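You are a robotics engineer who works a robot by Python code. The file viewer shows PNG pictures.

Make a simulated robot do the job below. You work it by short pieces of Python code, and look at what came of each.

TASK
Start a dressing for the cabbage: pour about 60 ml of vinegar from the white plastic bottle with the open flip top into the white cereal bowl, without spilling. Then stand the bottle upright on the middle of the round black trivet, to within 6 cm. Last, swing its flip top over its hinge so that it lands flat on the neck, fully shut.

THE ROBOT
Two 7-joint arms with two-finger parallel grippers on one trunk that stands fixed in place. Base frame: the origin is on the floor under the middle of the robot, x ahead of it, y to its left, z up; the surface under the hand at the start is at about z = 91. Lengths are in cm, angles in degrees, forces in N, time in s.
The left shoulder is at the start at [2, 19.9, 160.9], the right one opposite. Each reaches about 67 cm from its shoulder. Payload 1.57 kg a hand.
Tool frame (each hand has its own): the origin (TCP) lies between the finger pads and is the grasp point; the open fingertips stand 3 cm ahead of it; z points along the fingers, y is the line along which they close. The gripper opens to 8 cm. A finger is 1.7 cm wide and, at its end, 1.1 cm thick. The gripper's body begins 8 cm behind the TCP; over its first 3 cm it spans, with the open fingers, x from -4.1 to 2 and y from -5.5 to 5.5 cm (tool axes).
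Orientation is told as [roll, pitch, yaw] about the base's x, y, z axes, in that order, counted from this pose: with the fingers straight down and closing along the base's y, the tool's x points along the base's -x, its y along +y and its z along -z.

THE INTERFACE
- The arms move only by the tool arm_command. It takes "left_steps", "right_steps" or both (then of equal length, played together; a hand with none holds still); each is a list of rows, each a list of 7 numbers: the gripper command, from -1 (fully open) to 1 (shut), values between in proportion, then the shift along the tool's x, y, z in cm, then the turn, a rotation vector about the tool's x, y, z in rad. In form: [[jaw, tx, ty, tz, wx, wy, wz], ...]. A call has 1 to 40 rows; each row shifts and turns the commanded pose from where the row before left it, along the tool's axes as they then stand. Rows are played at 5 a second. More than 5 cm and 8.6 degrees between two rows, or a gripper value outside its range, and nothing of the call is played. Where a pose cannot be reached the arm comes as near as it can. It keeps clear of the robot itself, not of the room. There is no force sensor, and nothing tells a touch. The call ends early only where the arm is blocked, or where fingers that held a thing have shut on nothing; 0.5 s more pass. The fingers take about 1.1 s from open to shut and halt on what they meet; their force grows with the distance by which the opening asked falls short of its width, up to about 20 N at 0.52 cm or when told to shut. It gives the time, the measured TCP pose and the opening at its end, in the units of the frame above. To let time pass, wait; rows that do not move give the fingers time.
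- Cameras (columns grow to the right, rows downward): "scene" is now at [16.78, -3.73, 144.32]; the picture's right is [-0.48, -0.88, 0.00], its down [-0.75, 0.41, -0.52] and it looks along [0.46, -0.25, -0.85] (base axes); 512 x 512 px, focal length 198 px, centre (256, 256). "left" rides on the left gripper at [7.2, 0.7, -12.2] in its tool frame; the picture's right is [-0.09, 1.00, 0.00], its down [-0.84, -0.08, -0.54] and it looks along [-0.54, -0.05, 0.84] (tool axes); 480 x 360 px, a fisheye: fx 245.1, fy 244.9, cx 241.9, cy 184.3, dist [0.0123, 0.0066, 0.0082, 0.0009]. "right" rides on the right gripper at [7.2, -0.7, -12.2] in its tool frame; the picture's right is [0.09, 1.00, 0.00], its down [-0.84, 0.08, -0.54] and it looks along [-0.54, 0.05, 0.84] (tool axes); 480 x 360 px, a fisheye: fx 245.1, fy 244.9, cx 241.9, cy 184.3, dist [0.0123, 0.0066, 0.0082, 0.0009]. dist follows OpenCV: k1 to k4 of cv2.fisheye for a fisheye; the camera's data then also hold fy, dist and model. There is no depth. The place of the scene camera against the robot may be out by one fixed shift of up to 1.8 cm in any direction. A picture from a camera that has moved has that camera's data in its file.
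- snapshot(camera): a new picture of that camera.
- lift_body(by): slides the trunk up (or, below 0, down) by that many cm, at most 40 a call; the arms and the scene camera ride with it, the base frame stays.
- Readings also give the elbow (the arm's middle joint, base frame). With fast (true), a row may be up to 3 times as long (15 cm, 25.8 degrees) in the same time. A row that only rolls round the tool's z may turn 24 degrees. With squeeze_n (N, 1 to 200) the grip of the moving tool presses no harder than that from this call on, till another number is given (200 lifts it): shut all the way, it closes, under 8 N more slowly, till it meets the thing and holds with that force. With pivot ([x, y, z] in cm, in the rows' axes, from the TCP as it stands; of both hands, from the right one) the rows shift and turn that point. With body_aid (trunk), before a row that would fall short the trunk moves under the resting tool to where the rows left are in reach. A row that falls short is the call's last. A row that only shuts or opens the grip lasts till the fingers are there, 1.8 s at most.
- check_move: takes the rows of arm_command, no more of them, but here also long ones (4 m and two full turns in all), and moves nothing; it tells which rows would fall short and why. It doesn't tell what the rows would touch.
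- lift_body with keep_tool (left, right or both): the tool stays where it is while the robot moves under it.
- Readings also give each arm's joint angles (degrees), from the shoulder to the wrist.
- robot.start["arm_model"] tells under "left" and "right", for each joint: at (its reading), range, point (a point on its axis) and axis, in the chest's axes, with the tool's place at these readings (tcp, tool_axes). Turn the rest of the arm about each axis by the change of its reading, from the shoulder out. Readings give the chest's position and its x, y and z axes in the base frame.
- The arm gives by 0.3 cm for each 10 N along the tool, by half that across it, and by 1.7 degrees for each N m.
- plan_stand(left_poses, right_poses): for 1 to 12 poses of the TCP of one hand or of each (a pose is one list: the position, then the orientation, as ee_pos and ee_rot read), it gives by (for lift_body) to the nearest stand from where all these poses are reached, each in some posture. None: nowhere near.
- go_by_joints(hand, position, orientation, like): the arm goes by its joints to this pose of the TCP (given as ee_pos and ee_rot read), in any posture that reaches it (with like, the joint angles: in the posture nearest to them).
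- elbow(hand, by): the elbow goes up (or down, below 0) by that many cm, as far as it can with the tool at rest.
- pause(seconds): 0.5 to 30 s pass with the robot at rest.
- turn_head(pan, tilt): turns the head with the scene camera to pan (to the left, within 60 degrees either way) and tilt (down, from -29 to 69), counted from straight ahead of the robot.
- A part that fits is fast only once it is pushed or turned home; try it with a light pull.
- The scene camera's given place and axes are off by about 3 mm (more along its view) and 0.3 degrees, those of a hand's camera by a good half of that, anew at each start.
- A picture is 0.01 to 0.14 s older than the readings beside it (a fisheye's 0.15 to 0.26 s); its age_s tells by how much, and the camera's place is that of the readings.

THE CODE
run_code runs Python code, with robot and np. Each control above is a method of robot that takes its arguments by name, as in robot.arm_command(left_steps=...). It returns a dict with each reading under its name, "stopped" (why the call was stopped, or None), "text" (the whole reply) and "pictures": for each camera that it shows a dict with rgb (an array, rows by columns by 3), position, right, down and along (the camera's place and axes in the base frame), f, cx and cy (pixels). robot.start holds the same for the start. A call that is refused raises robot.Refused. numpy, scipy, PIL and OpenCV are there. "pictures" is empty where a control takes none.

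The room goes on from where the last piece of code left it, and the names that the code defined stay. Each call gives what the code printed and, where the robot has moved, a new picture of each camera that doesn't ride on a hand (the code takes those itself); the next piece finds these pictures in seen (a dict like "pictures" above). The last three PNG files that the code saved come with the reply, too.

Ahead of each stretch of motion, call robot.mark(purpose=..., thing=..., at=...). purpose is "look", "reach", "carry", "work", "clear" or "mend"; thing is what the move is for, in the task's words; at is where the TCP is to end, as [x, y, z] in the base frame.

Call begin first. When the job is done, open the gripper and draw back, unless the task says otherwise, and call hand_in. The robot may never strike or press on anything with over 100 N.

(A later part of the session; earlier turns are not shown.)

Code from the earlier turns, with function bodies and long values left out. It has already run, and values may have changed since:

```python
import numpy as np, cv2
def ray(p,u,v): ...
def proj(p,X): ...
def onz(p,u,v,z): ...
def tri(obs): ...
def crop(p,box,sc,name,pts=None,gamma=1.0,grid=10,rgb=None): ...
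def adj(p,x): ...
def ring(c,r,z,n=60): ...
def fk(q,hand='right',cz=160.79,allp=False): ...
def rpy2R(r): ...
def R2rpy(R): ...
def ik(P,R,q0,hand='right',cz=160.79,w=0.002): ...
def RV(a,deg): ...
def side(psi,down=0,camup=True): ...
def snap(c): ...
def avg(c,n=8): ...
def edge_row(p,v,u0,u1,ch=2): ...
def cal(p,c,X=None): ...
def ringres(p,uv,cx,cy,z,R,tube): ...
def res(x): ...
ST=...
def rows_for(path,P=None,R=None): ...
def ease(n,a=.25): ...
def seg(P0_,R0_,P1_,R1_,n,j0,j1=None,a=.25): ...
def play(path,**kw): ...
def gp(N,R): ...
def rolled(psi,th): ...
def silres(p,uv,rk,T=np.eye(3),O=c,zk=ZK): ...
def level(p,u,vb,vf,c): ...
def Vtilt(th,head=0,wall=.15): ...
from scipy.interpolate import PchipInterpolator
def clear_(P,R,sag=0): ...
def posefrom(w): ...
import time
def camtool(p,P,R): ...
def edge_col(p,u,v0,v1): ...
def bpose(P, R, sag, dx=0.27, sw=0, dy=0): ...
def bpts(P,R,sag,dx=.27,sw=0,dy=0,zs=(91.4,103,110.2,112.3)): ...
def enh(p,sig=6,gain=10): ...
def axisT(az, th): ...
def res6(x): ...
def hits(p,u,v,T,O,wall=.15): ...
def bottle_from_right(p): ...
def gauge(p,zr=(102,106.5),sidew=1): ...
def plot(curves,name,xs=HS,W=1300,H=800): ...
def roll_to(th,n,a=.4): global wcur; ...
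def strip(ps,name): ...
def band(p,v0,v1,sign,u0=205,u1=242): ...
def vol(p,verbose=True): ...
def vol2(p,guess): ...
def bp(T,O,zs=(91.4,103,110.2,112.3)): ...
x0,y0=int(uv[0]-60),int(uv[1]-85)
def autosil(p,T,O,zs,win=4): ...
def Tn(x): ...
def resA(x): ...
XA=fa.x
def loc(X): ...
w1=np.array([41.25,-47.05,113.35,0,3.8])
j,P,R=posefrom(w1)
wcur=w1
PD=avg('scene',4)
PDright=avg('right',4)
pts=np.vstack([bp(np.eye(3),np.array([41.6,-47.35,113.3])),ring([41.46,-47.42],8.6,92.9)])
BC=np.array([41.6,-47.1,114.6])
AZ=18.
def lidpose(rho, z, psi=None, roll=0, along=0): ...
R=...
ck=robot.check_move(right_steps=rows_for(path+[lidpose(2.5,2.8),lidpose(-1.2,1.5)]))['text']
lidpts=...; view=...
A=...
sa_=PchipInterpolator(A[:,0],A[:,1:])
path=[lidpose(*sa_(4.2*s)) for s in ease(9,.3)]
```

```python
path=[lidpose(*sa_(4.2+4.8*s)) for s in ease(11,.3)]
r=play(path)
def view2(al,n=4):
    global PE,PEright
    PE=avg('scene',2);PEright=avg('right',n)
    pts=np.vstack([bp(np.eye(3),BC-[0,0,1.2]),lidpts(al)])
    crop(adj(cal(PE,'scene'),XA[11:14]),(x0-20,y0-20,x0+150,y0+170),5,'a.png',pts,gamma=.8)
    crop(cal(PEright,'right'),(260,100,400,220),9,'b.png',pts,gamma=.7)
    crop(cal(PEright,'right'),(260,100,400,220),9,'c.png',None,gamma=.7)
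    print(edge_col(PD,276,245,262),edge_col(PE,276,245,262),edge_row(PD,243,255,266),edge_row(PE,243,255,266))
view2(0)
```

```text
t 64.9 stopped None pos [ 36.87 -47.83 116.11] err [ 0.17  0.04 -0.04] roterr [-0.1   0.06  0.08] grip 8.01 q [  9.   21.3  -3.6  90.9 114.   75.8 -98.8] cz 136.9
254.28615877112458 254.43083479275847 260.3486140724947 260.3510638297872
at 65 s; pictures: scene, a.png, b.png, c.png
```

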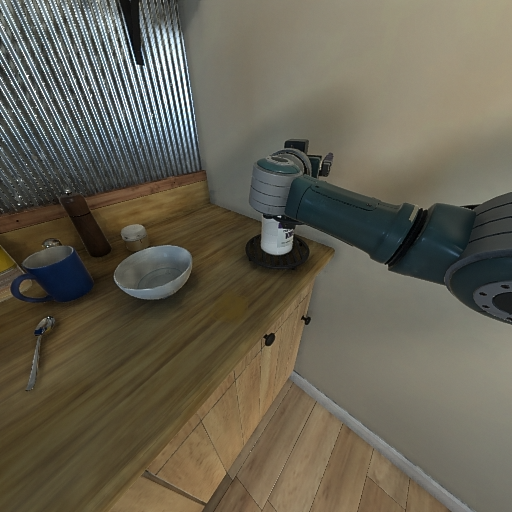

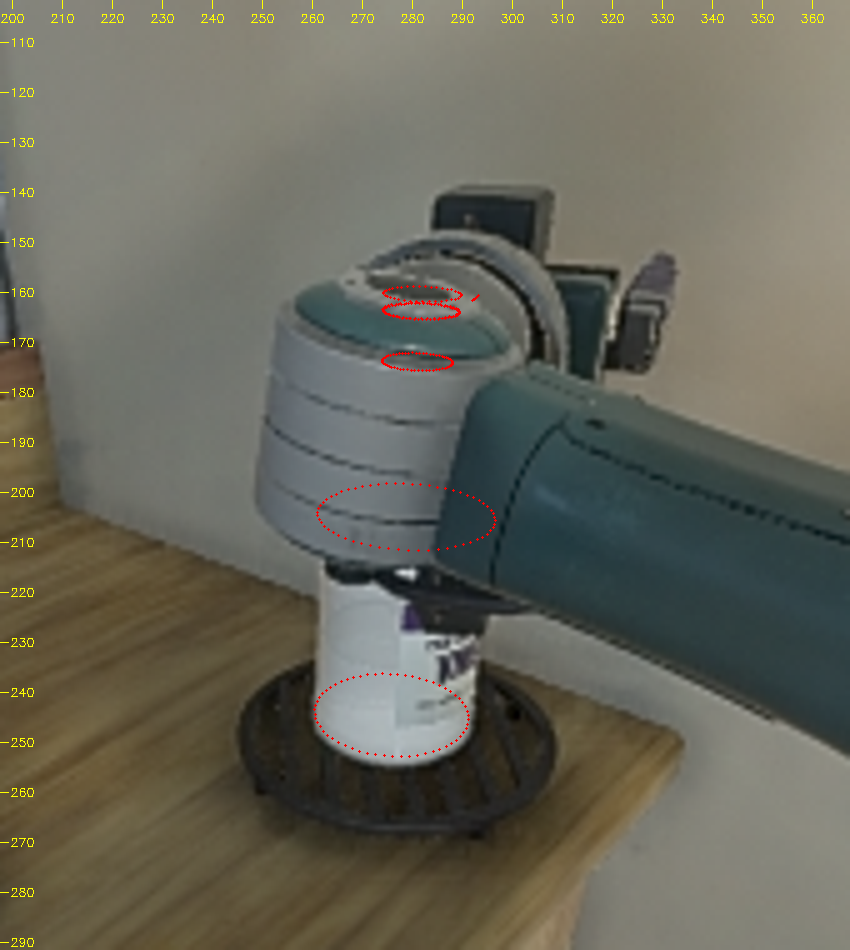

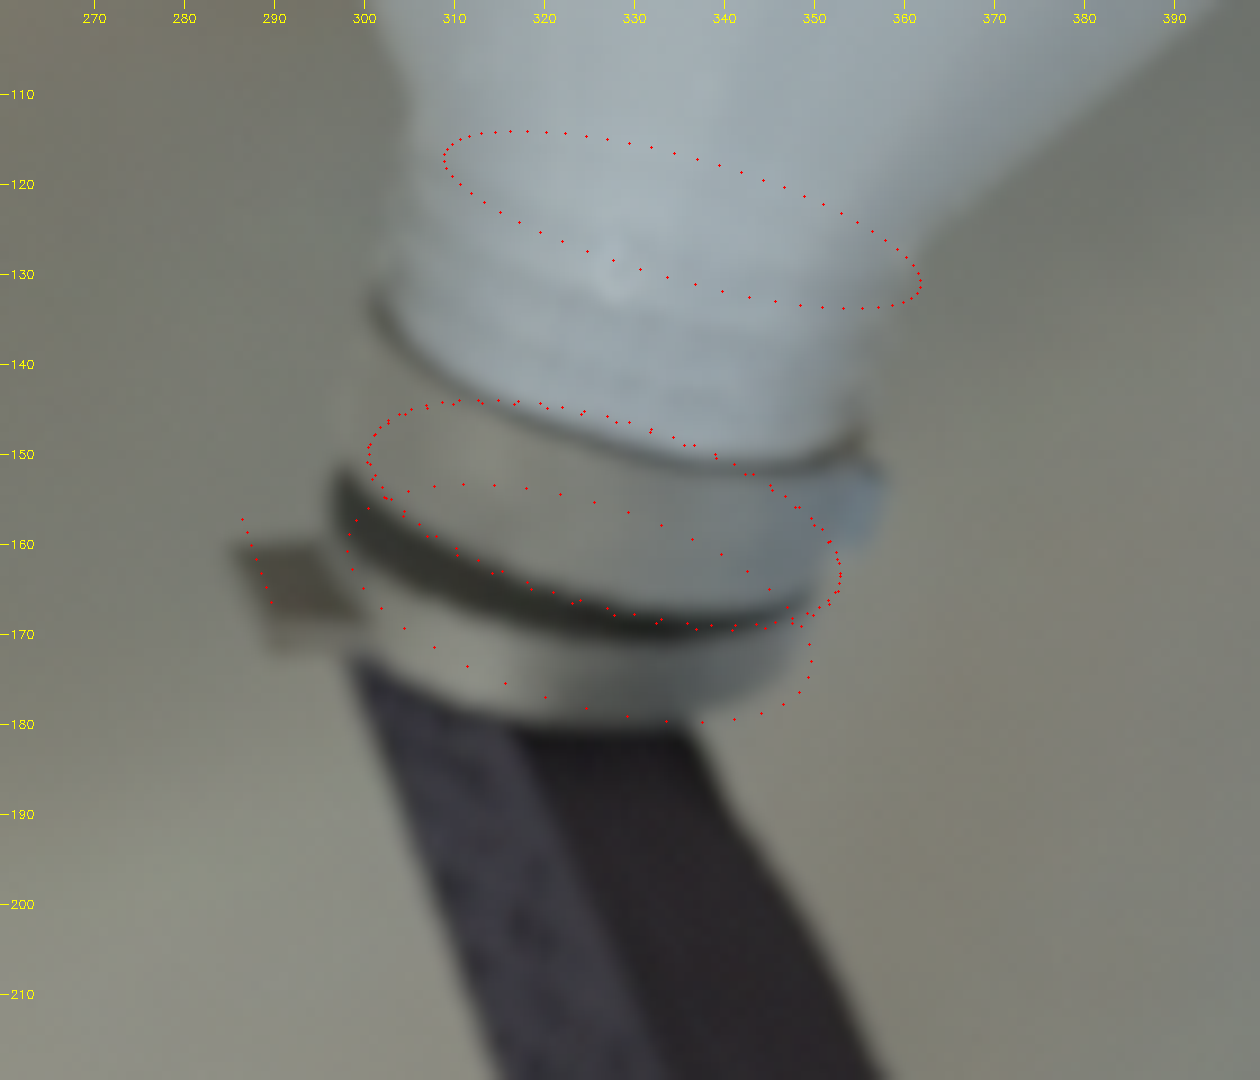

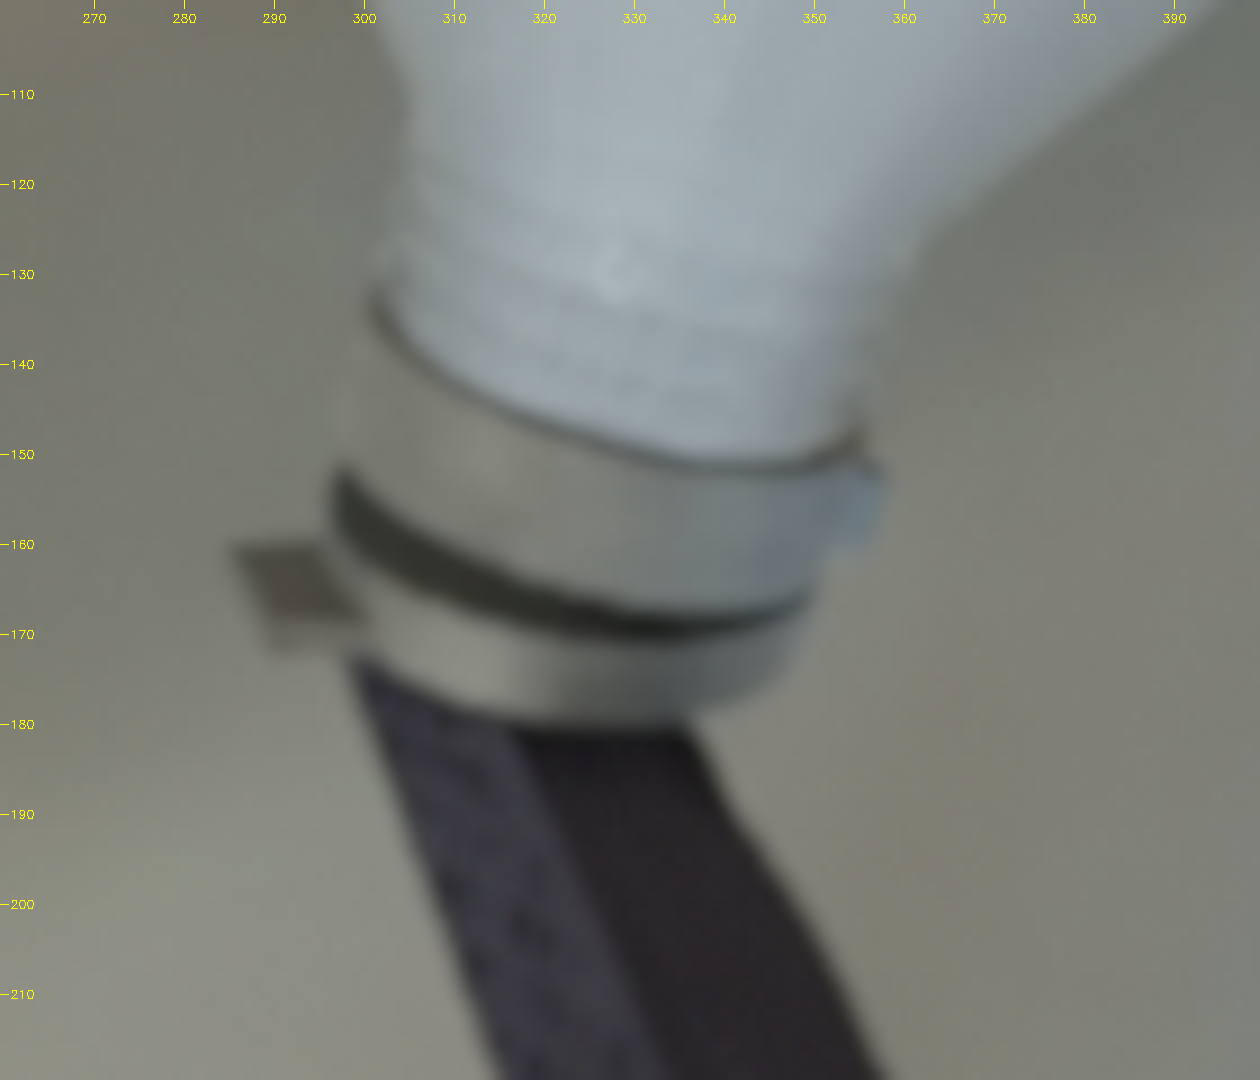

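```python
path=[lidpose(-.9,1.55-.85*s) for s in ease(4,.3)]
r=play(path)
view2(0)
```

```text
t 65.9 stopped None pos [ 37.06 -48.09 115.75] err [ 0.36 -0.22  0.45] roterr [-0.3  -0.36  0.93] grip 7.94 q [  9.   21.1  -3.7  89.8 113.2  75.3 -96.7] cz 136.93
254.28615877112458 254.7960827699223 260.3486140724947 260.2669491525424
at 66 s; pictures: scene, a.png, b.png, c.png
```

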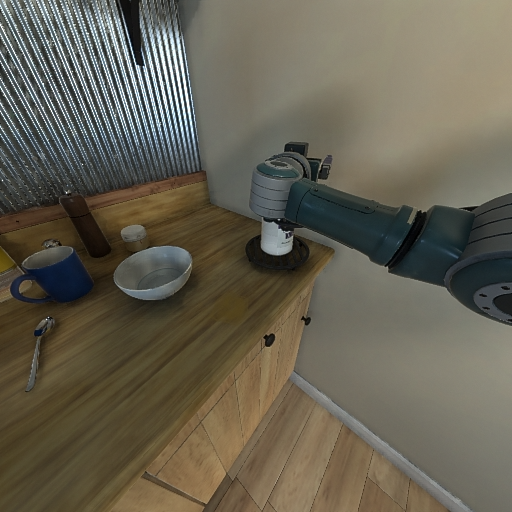

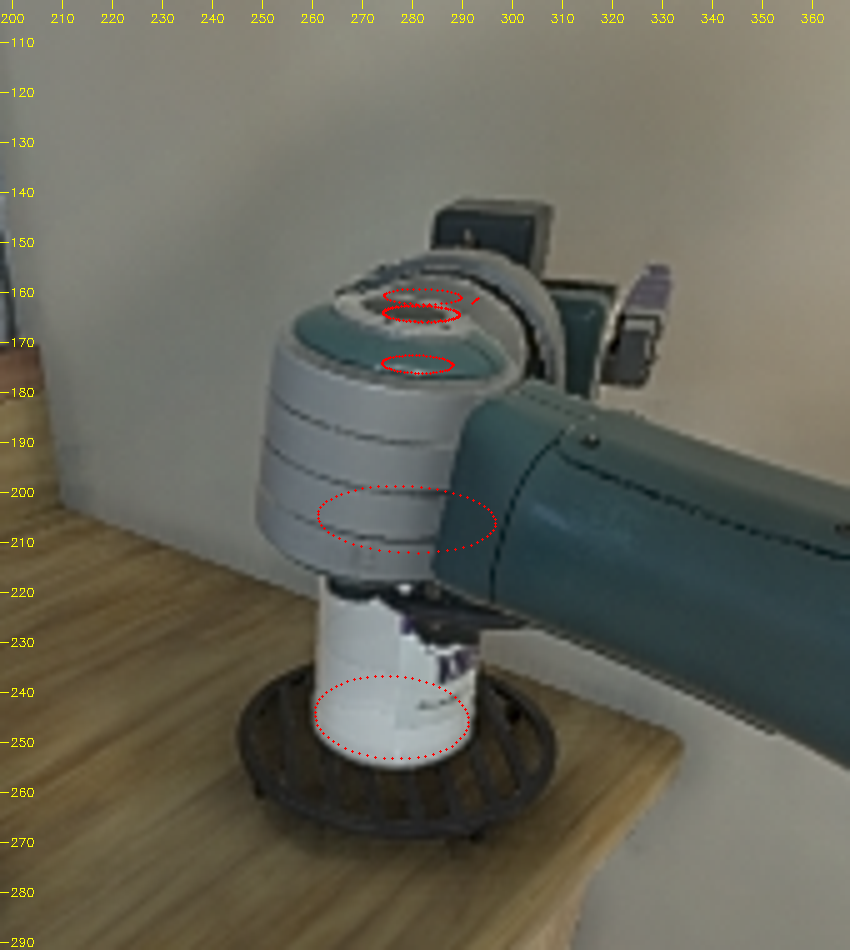

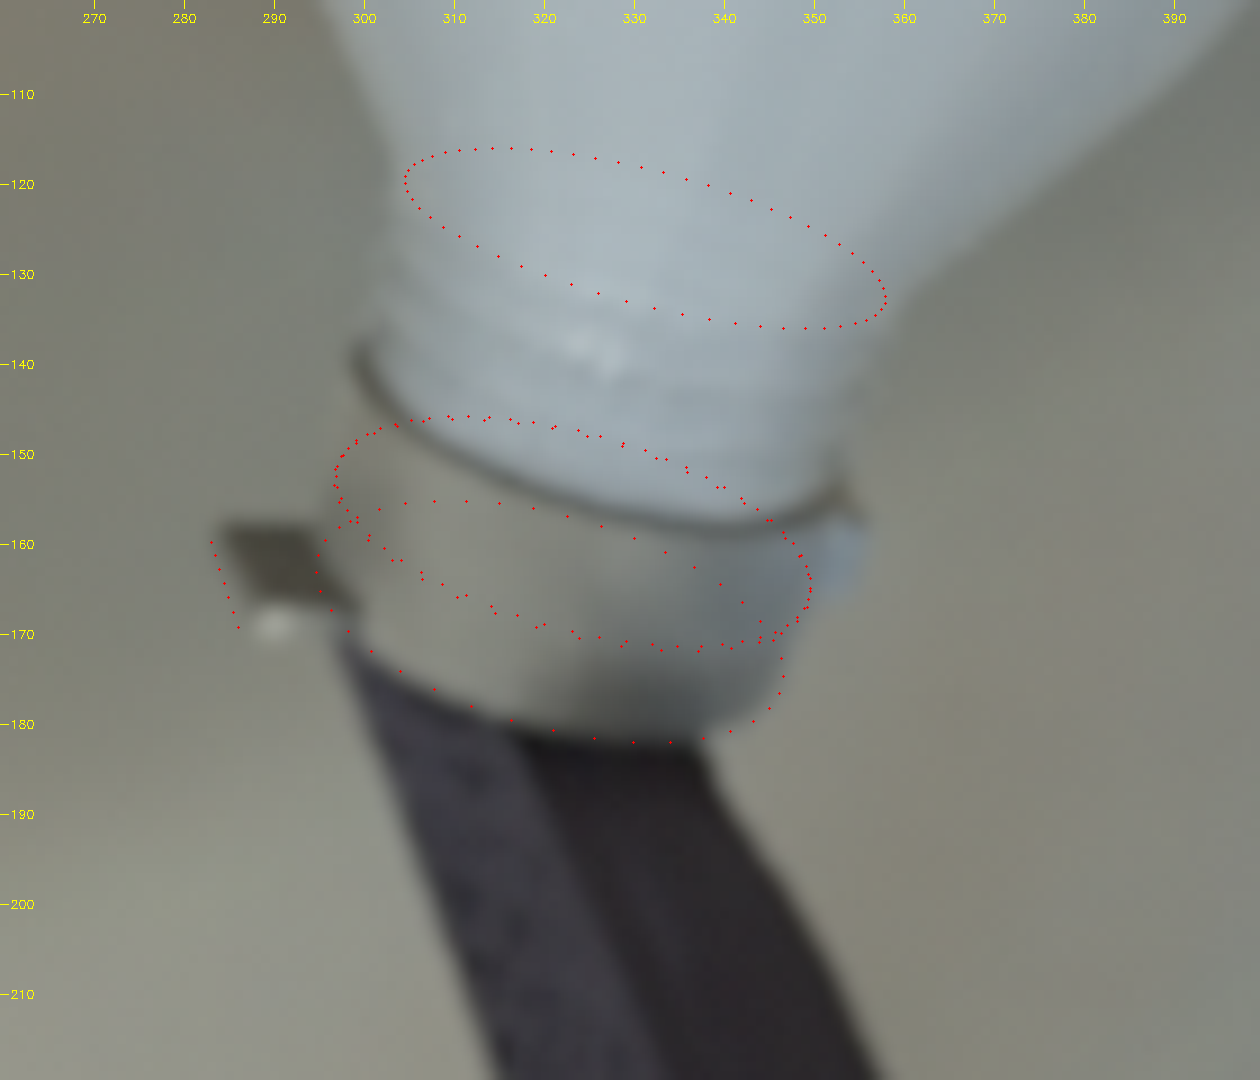

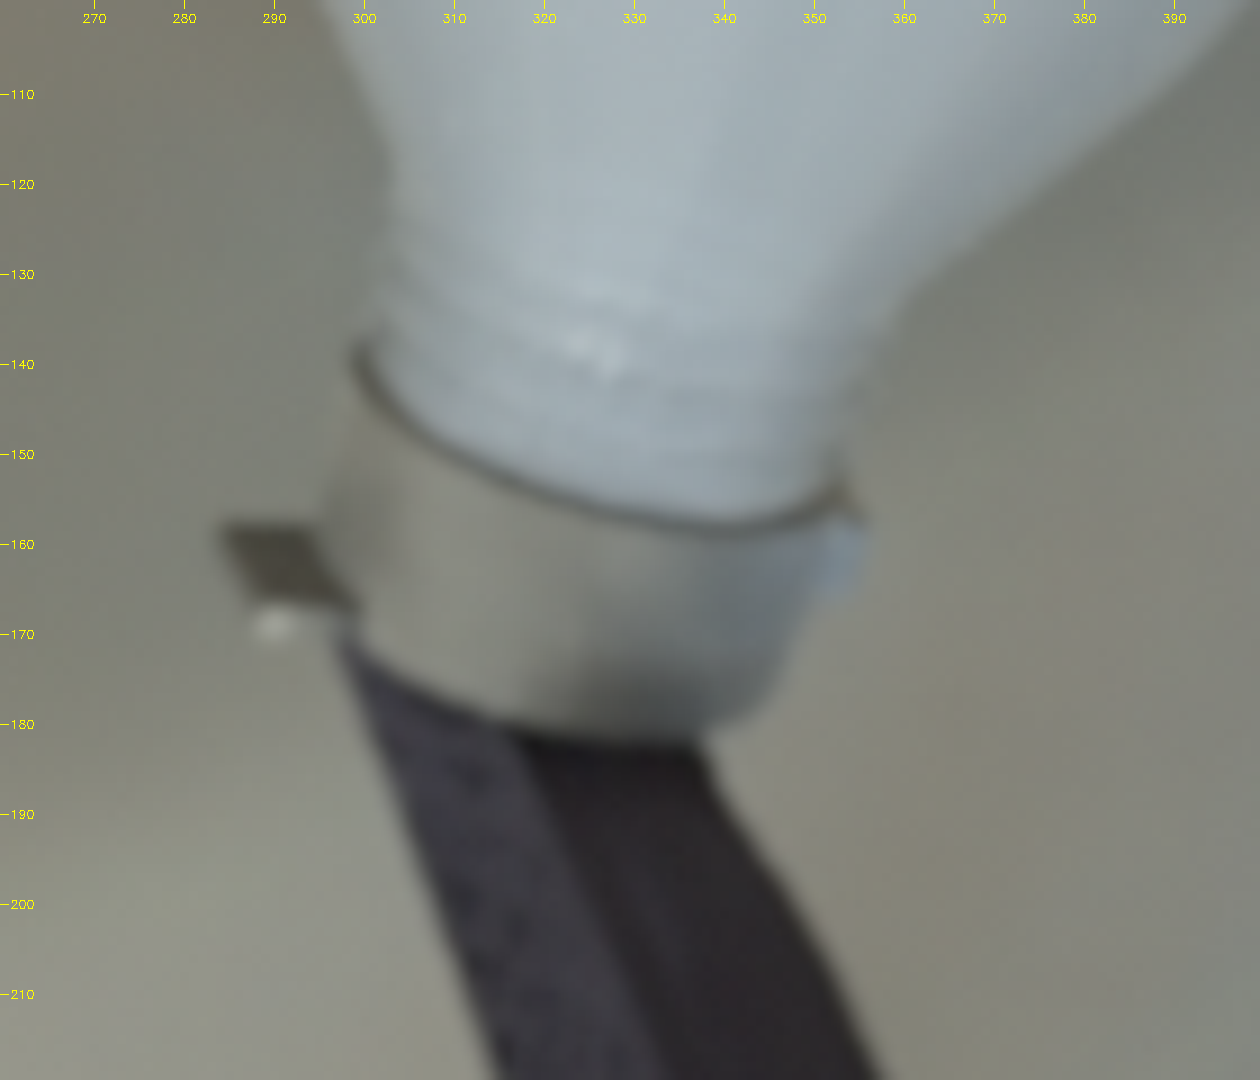

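```python
PFright=PEright
path=[lidpose(-.9,.7+2.6*s) for s in ease(5,.4)]
robot.mark(purpose='clear',thing='flip top',at=path[-1][1].tolist())
r=play(path);time.sleep(1.5)
PE=avg('scene',2);PEright=avg('right',5)
pts=np.vstack([bp(np.eye(3),BC-[0,0,1.2]),lidpts(0)])
crop(cal(PEright,'right'),(270,70,410,190),9,'b.png',pts,gamma=.7)
crop(enh(PEright,6,8),(270,70,410,190),9,'c.png')
```

```text
t 67.2 stopped None pos [ 36.95 -47.9  117.98] err [ 0.25 -0.03  0.08] roterr [-0.1   0.07 -0.07] grip 8.01 q [   9.7   22.6   -3.7   94.5  116.3   77.5 -102.8] cz 136.88
at 67 s; pictures: scene, b.png, c.png
```

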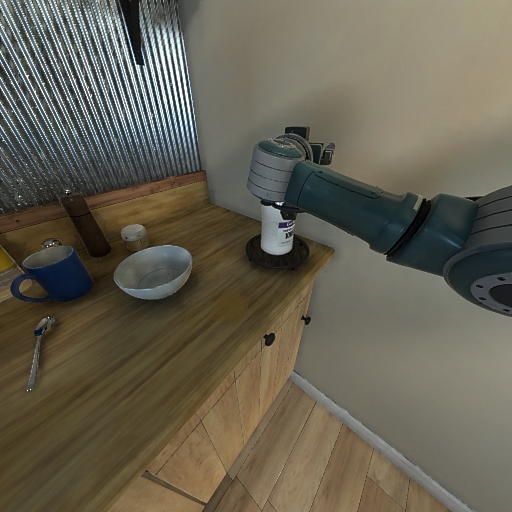

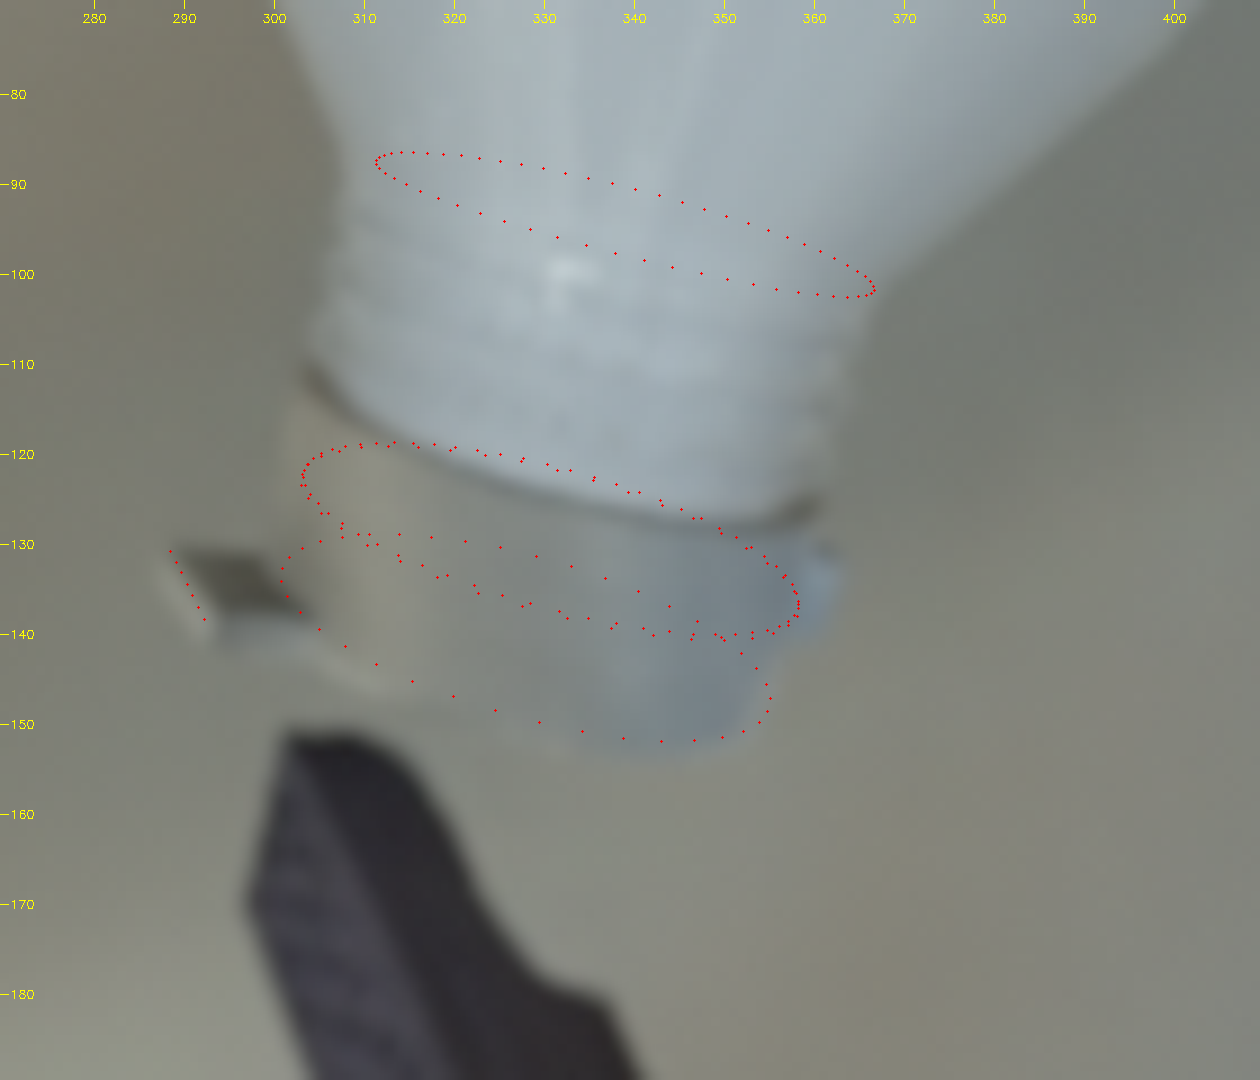

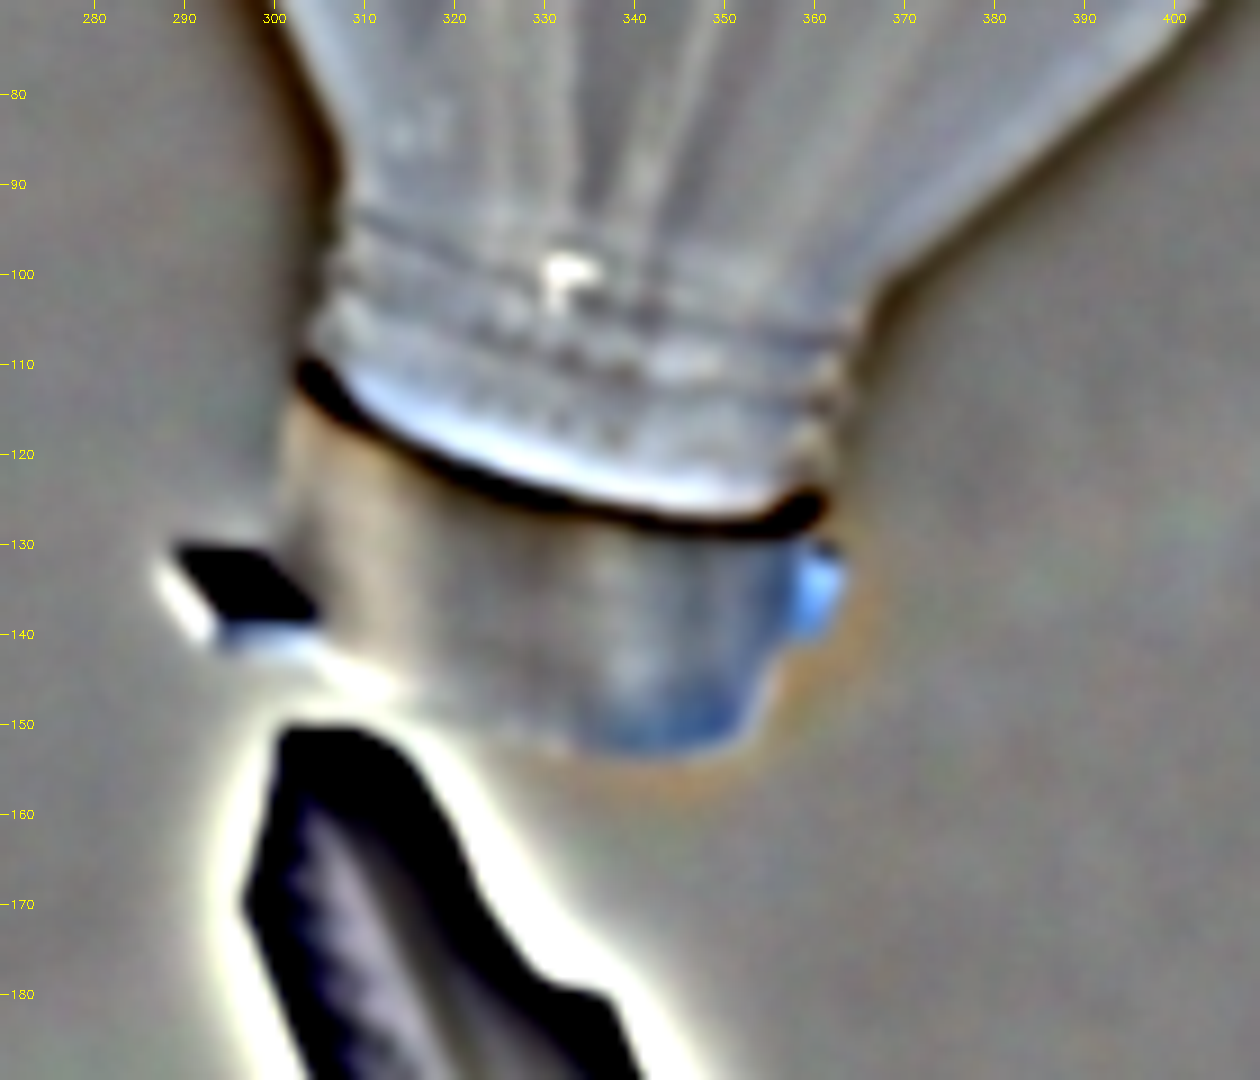

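```python
Pe=ST['P']-7*ST['R'][:,2]+[0,0,12.5]
path=seg(ST['P'],ST['R'],Pe,ST['R'],9,-1,a=.35)
ck=robot.check_move(right_steps=rows_for(path))['text'];print(ck)
if 'every row' in ck:
    robot.mark(purpose='clear',thing='white plastic bottle',at=Pe.tolist())
    r=play(path)
PZ=avg('scene',3);PZleft=avg('left',3)
crop(PZ,(0,130,350,410),4,'a.png',gamma=.75,grid=0)
crop(PZleft,(0,50,330,270),4,'b.png',gamma=.7,grid=0)
crop(PZ,(235,145,325,280),8,'c.png',gamma=.8,grid=0)
```

```text
every row is in reach
t 69.5 stopped None pos [ 34.6  -41.16 130.33] err [ 0.06  0.05 -0.07] roterr [-0.  0. -0.] grip 8.01 q [  19.5   18.6   -8.6  122.   115.3   94.5 -135.9] cz 136.87
at 70 s; pictures: scene, a.png, b.png, c.png
```

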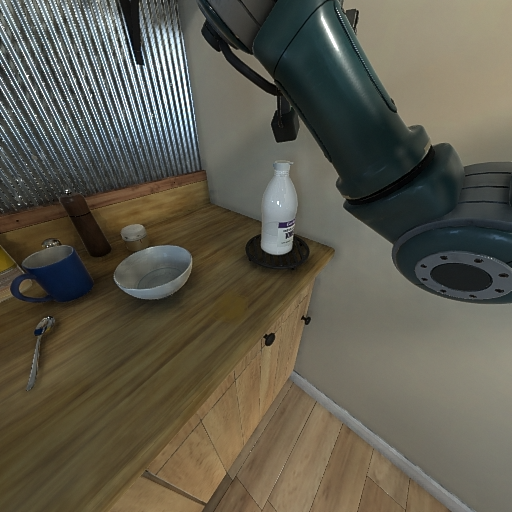

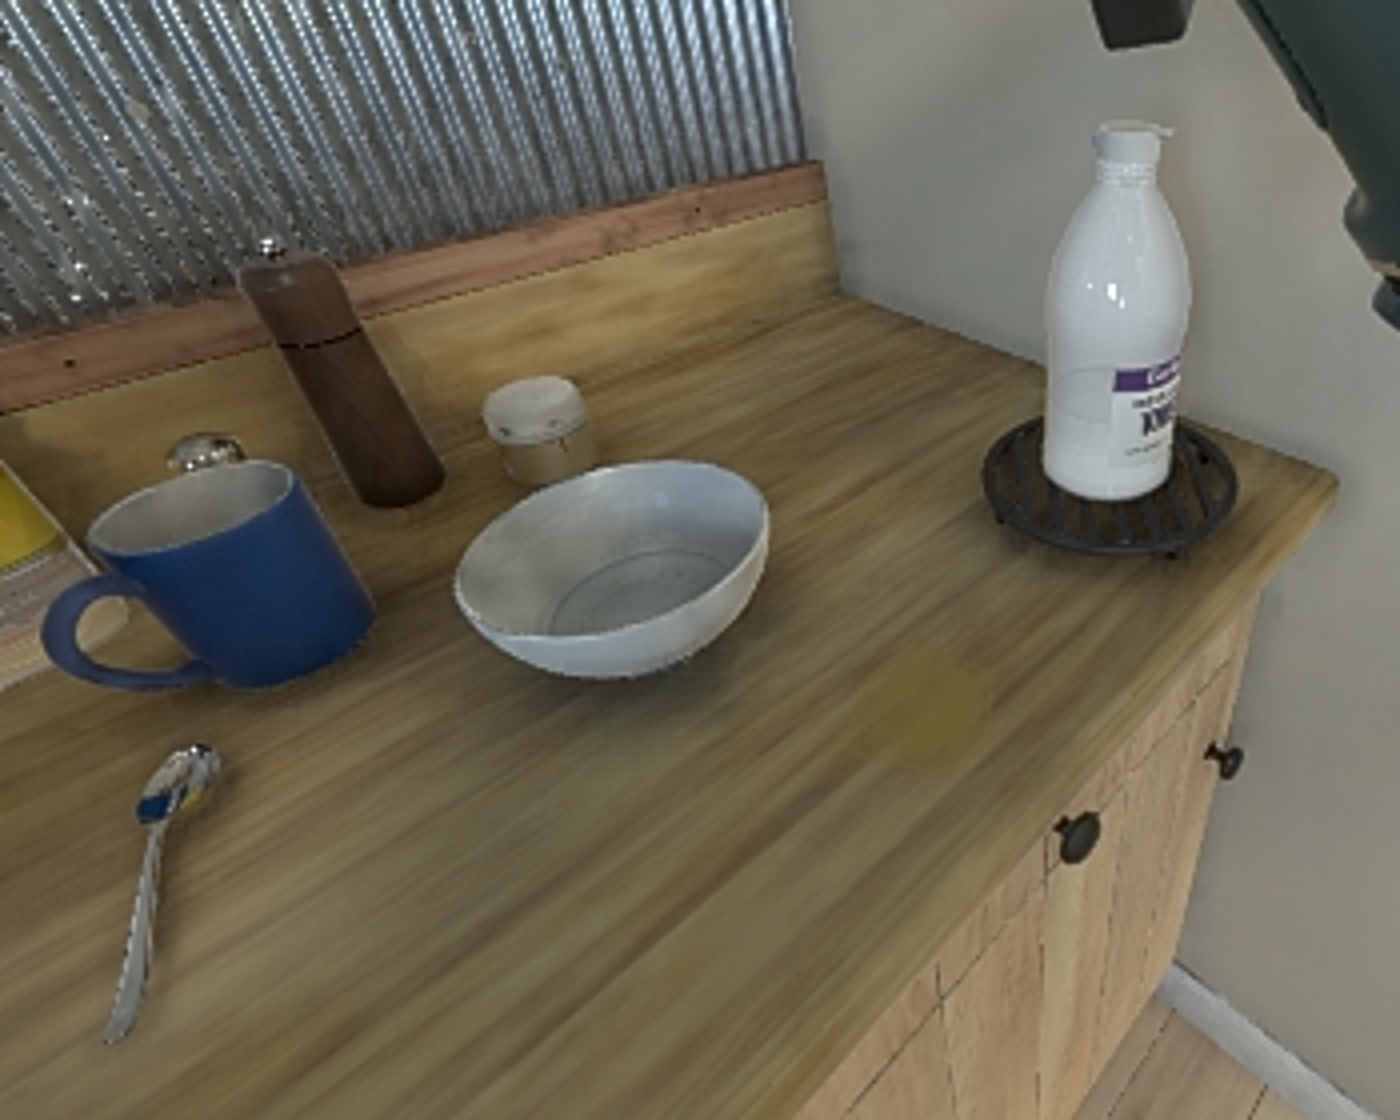

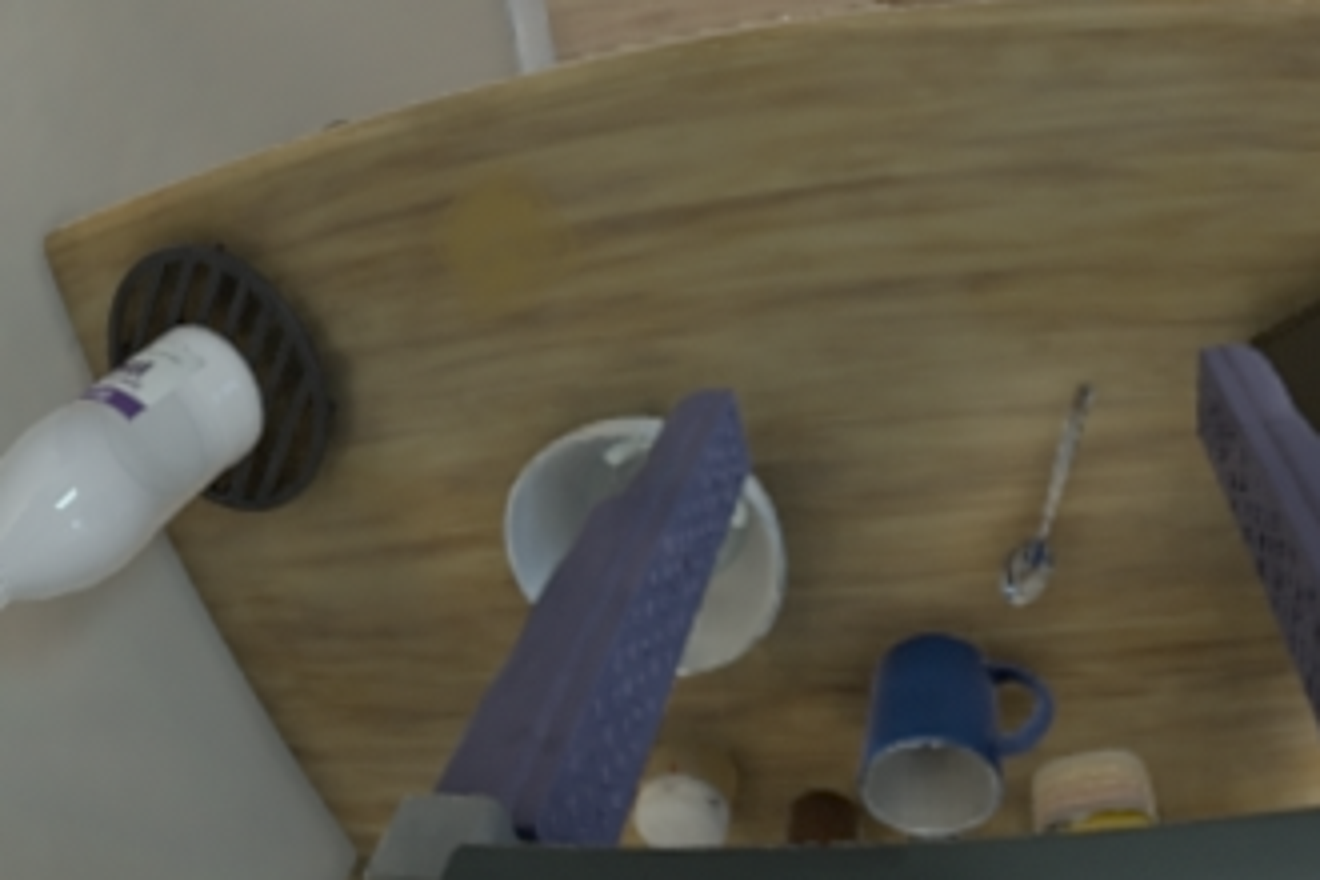

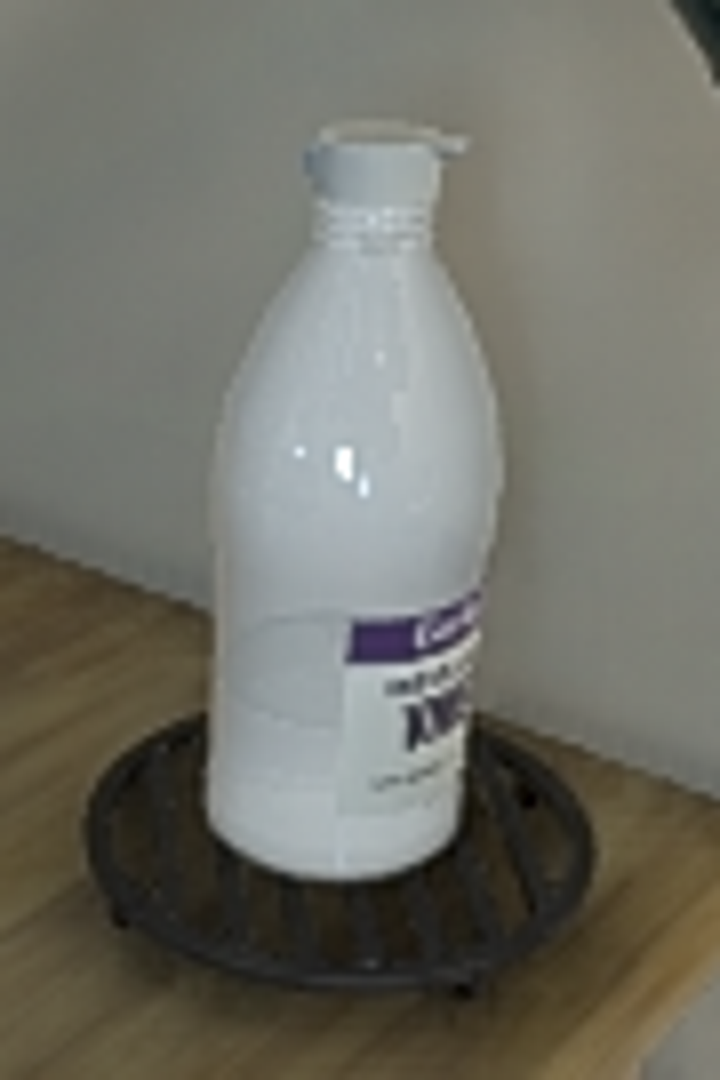

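Request:
hand_in()

```text
Handed in.
```

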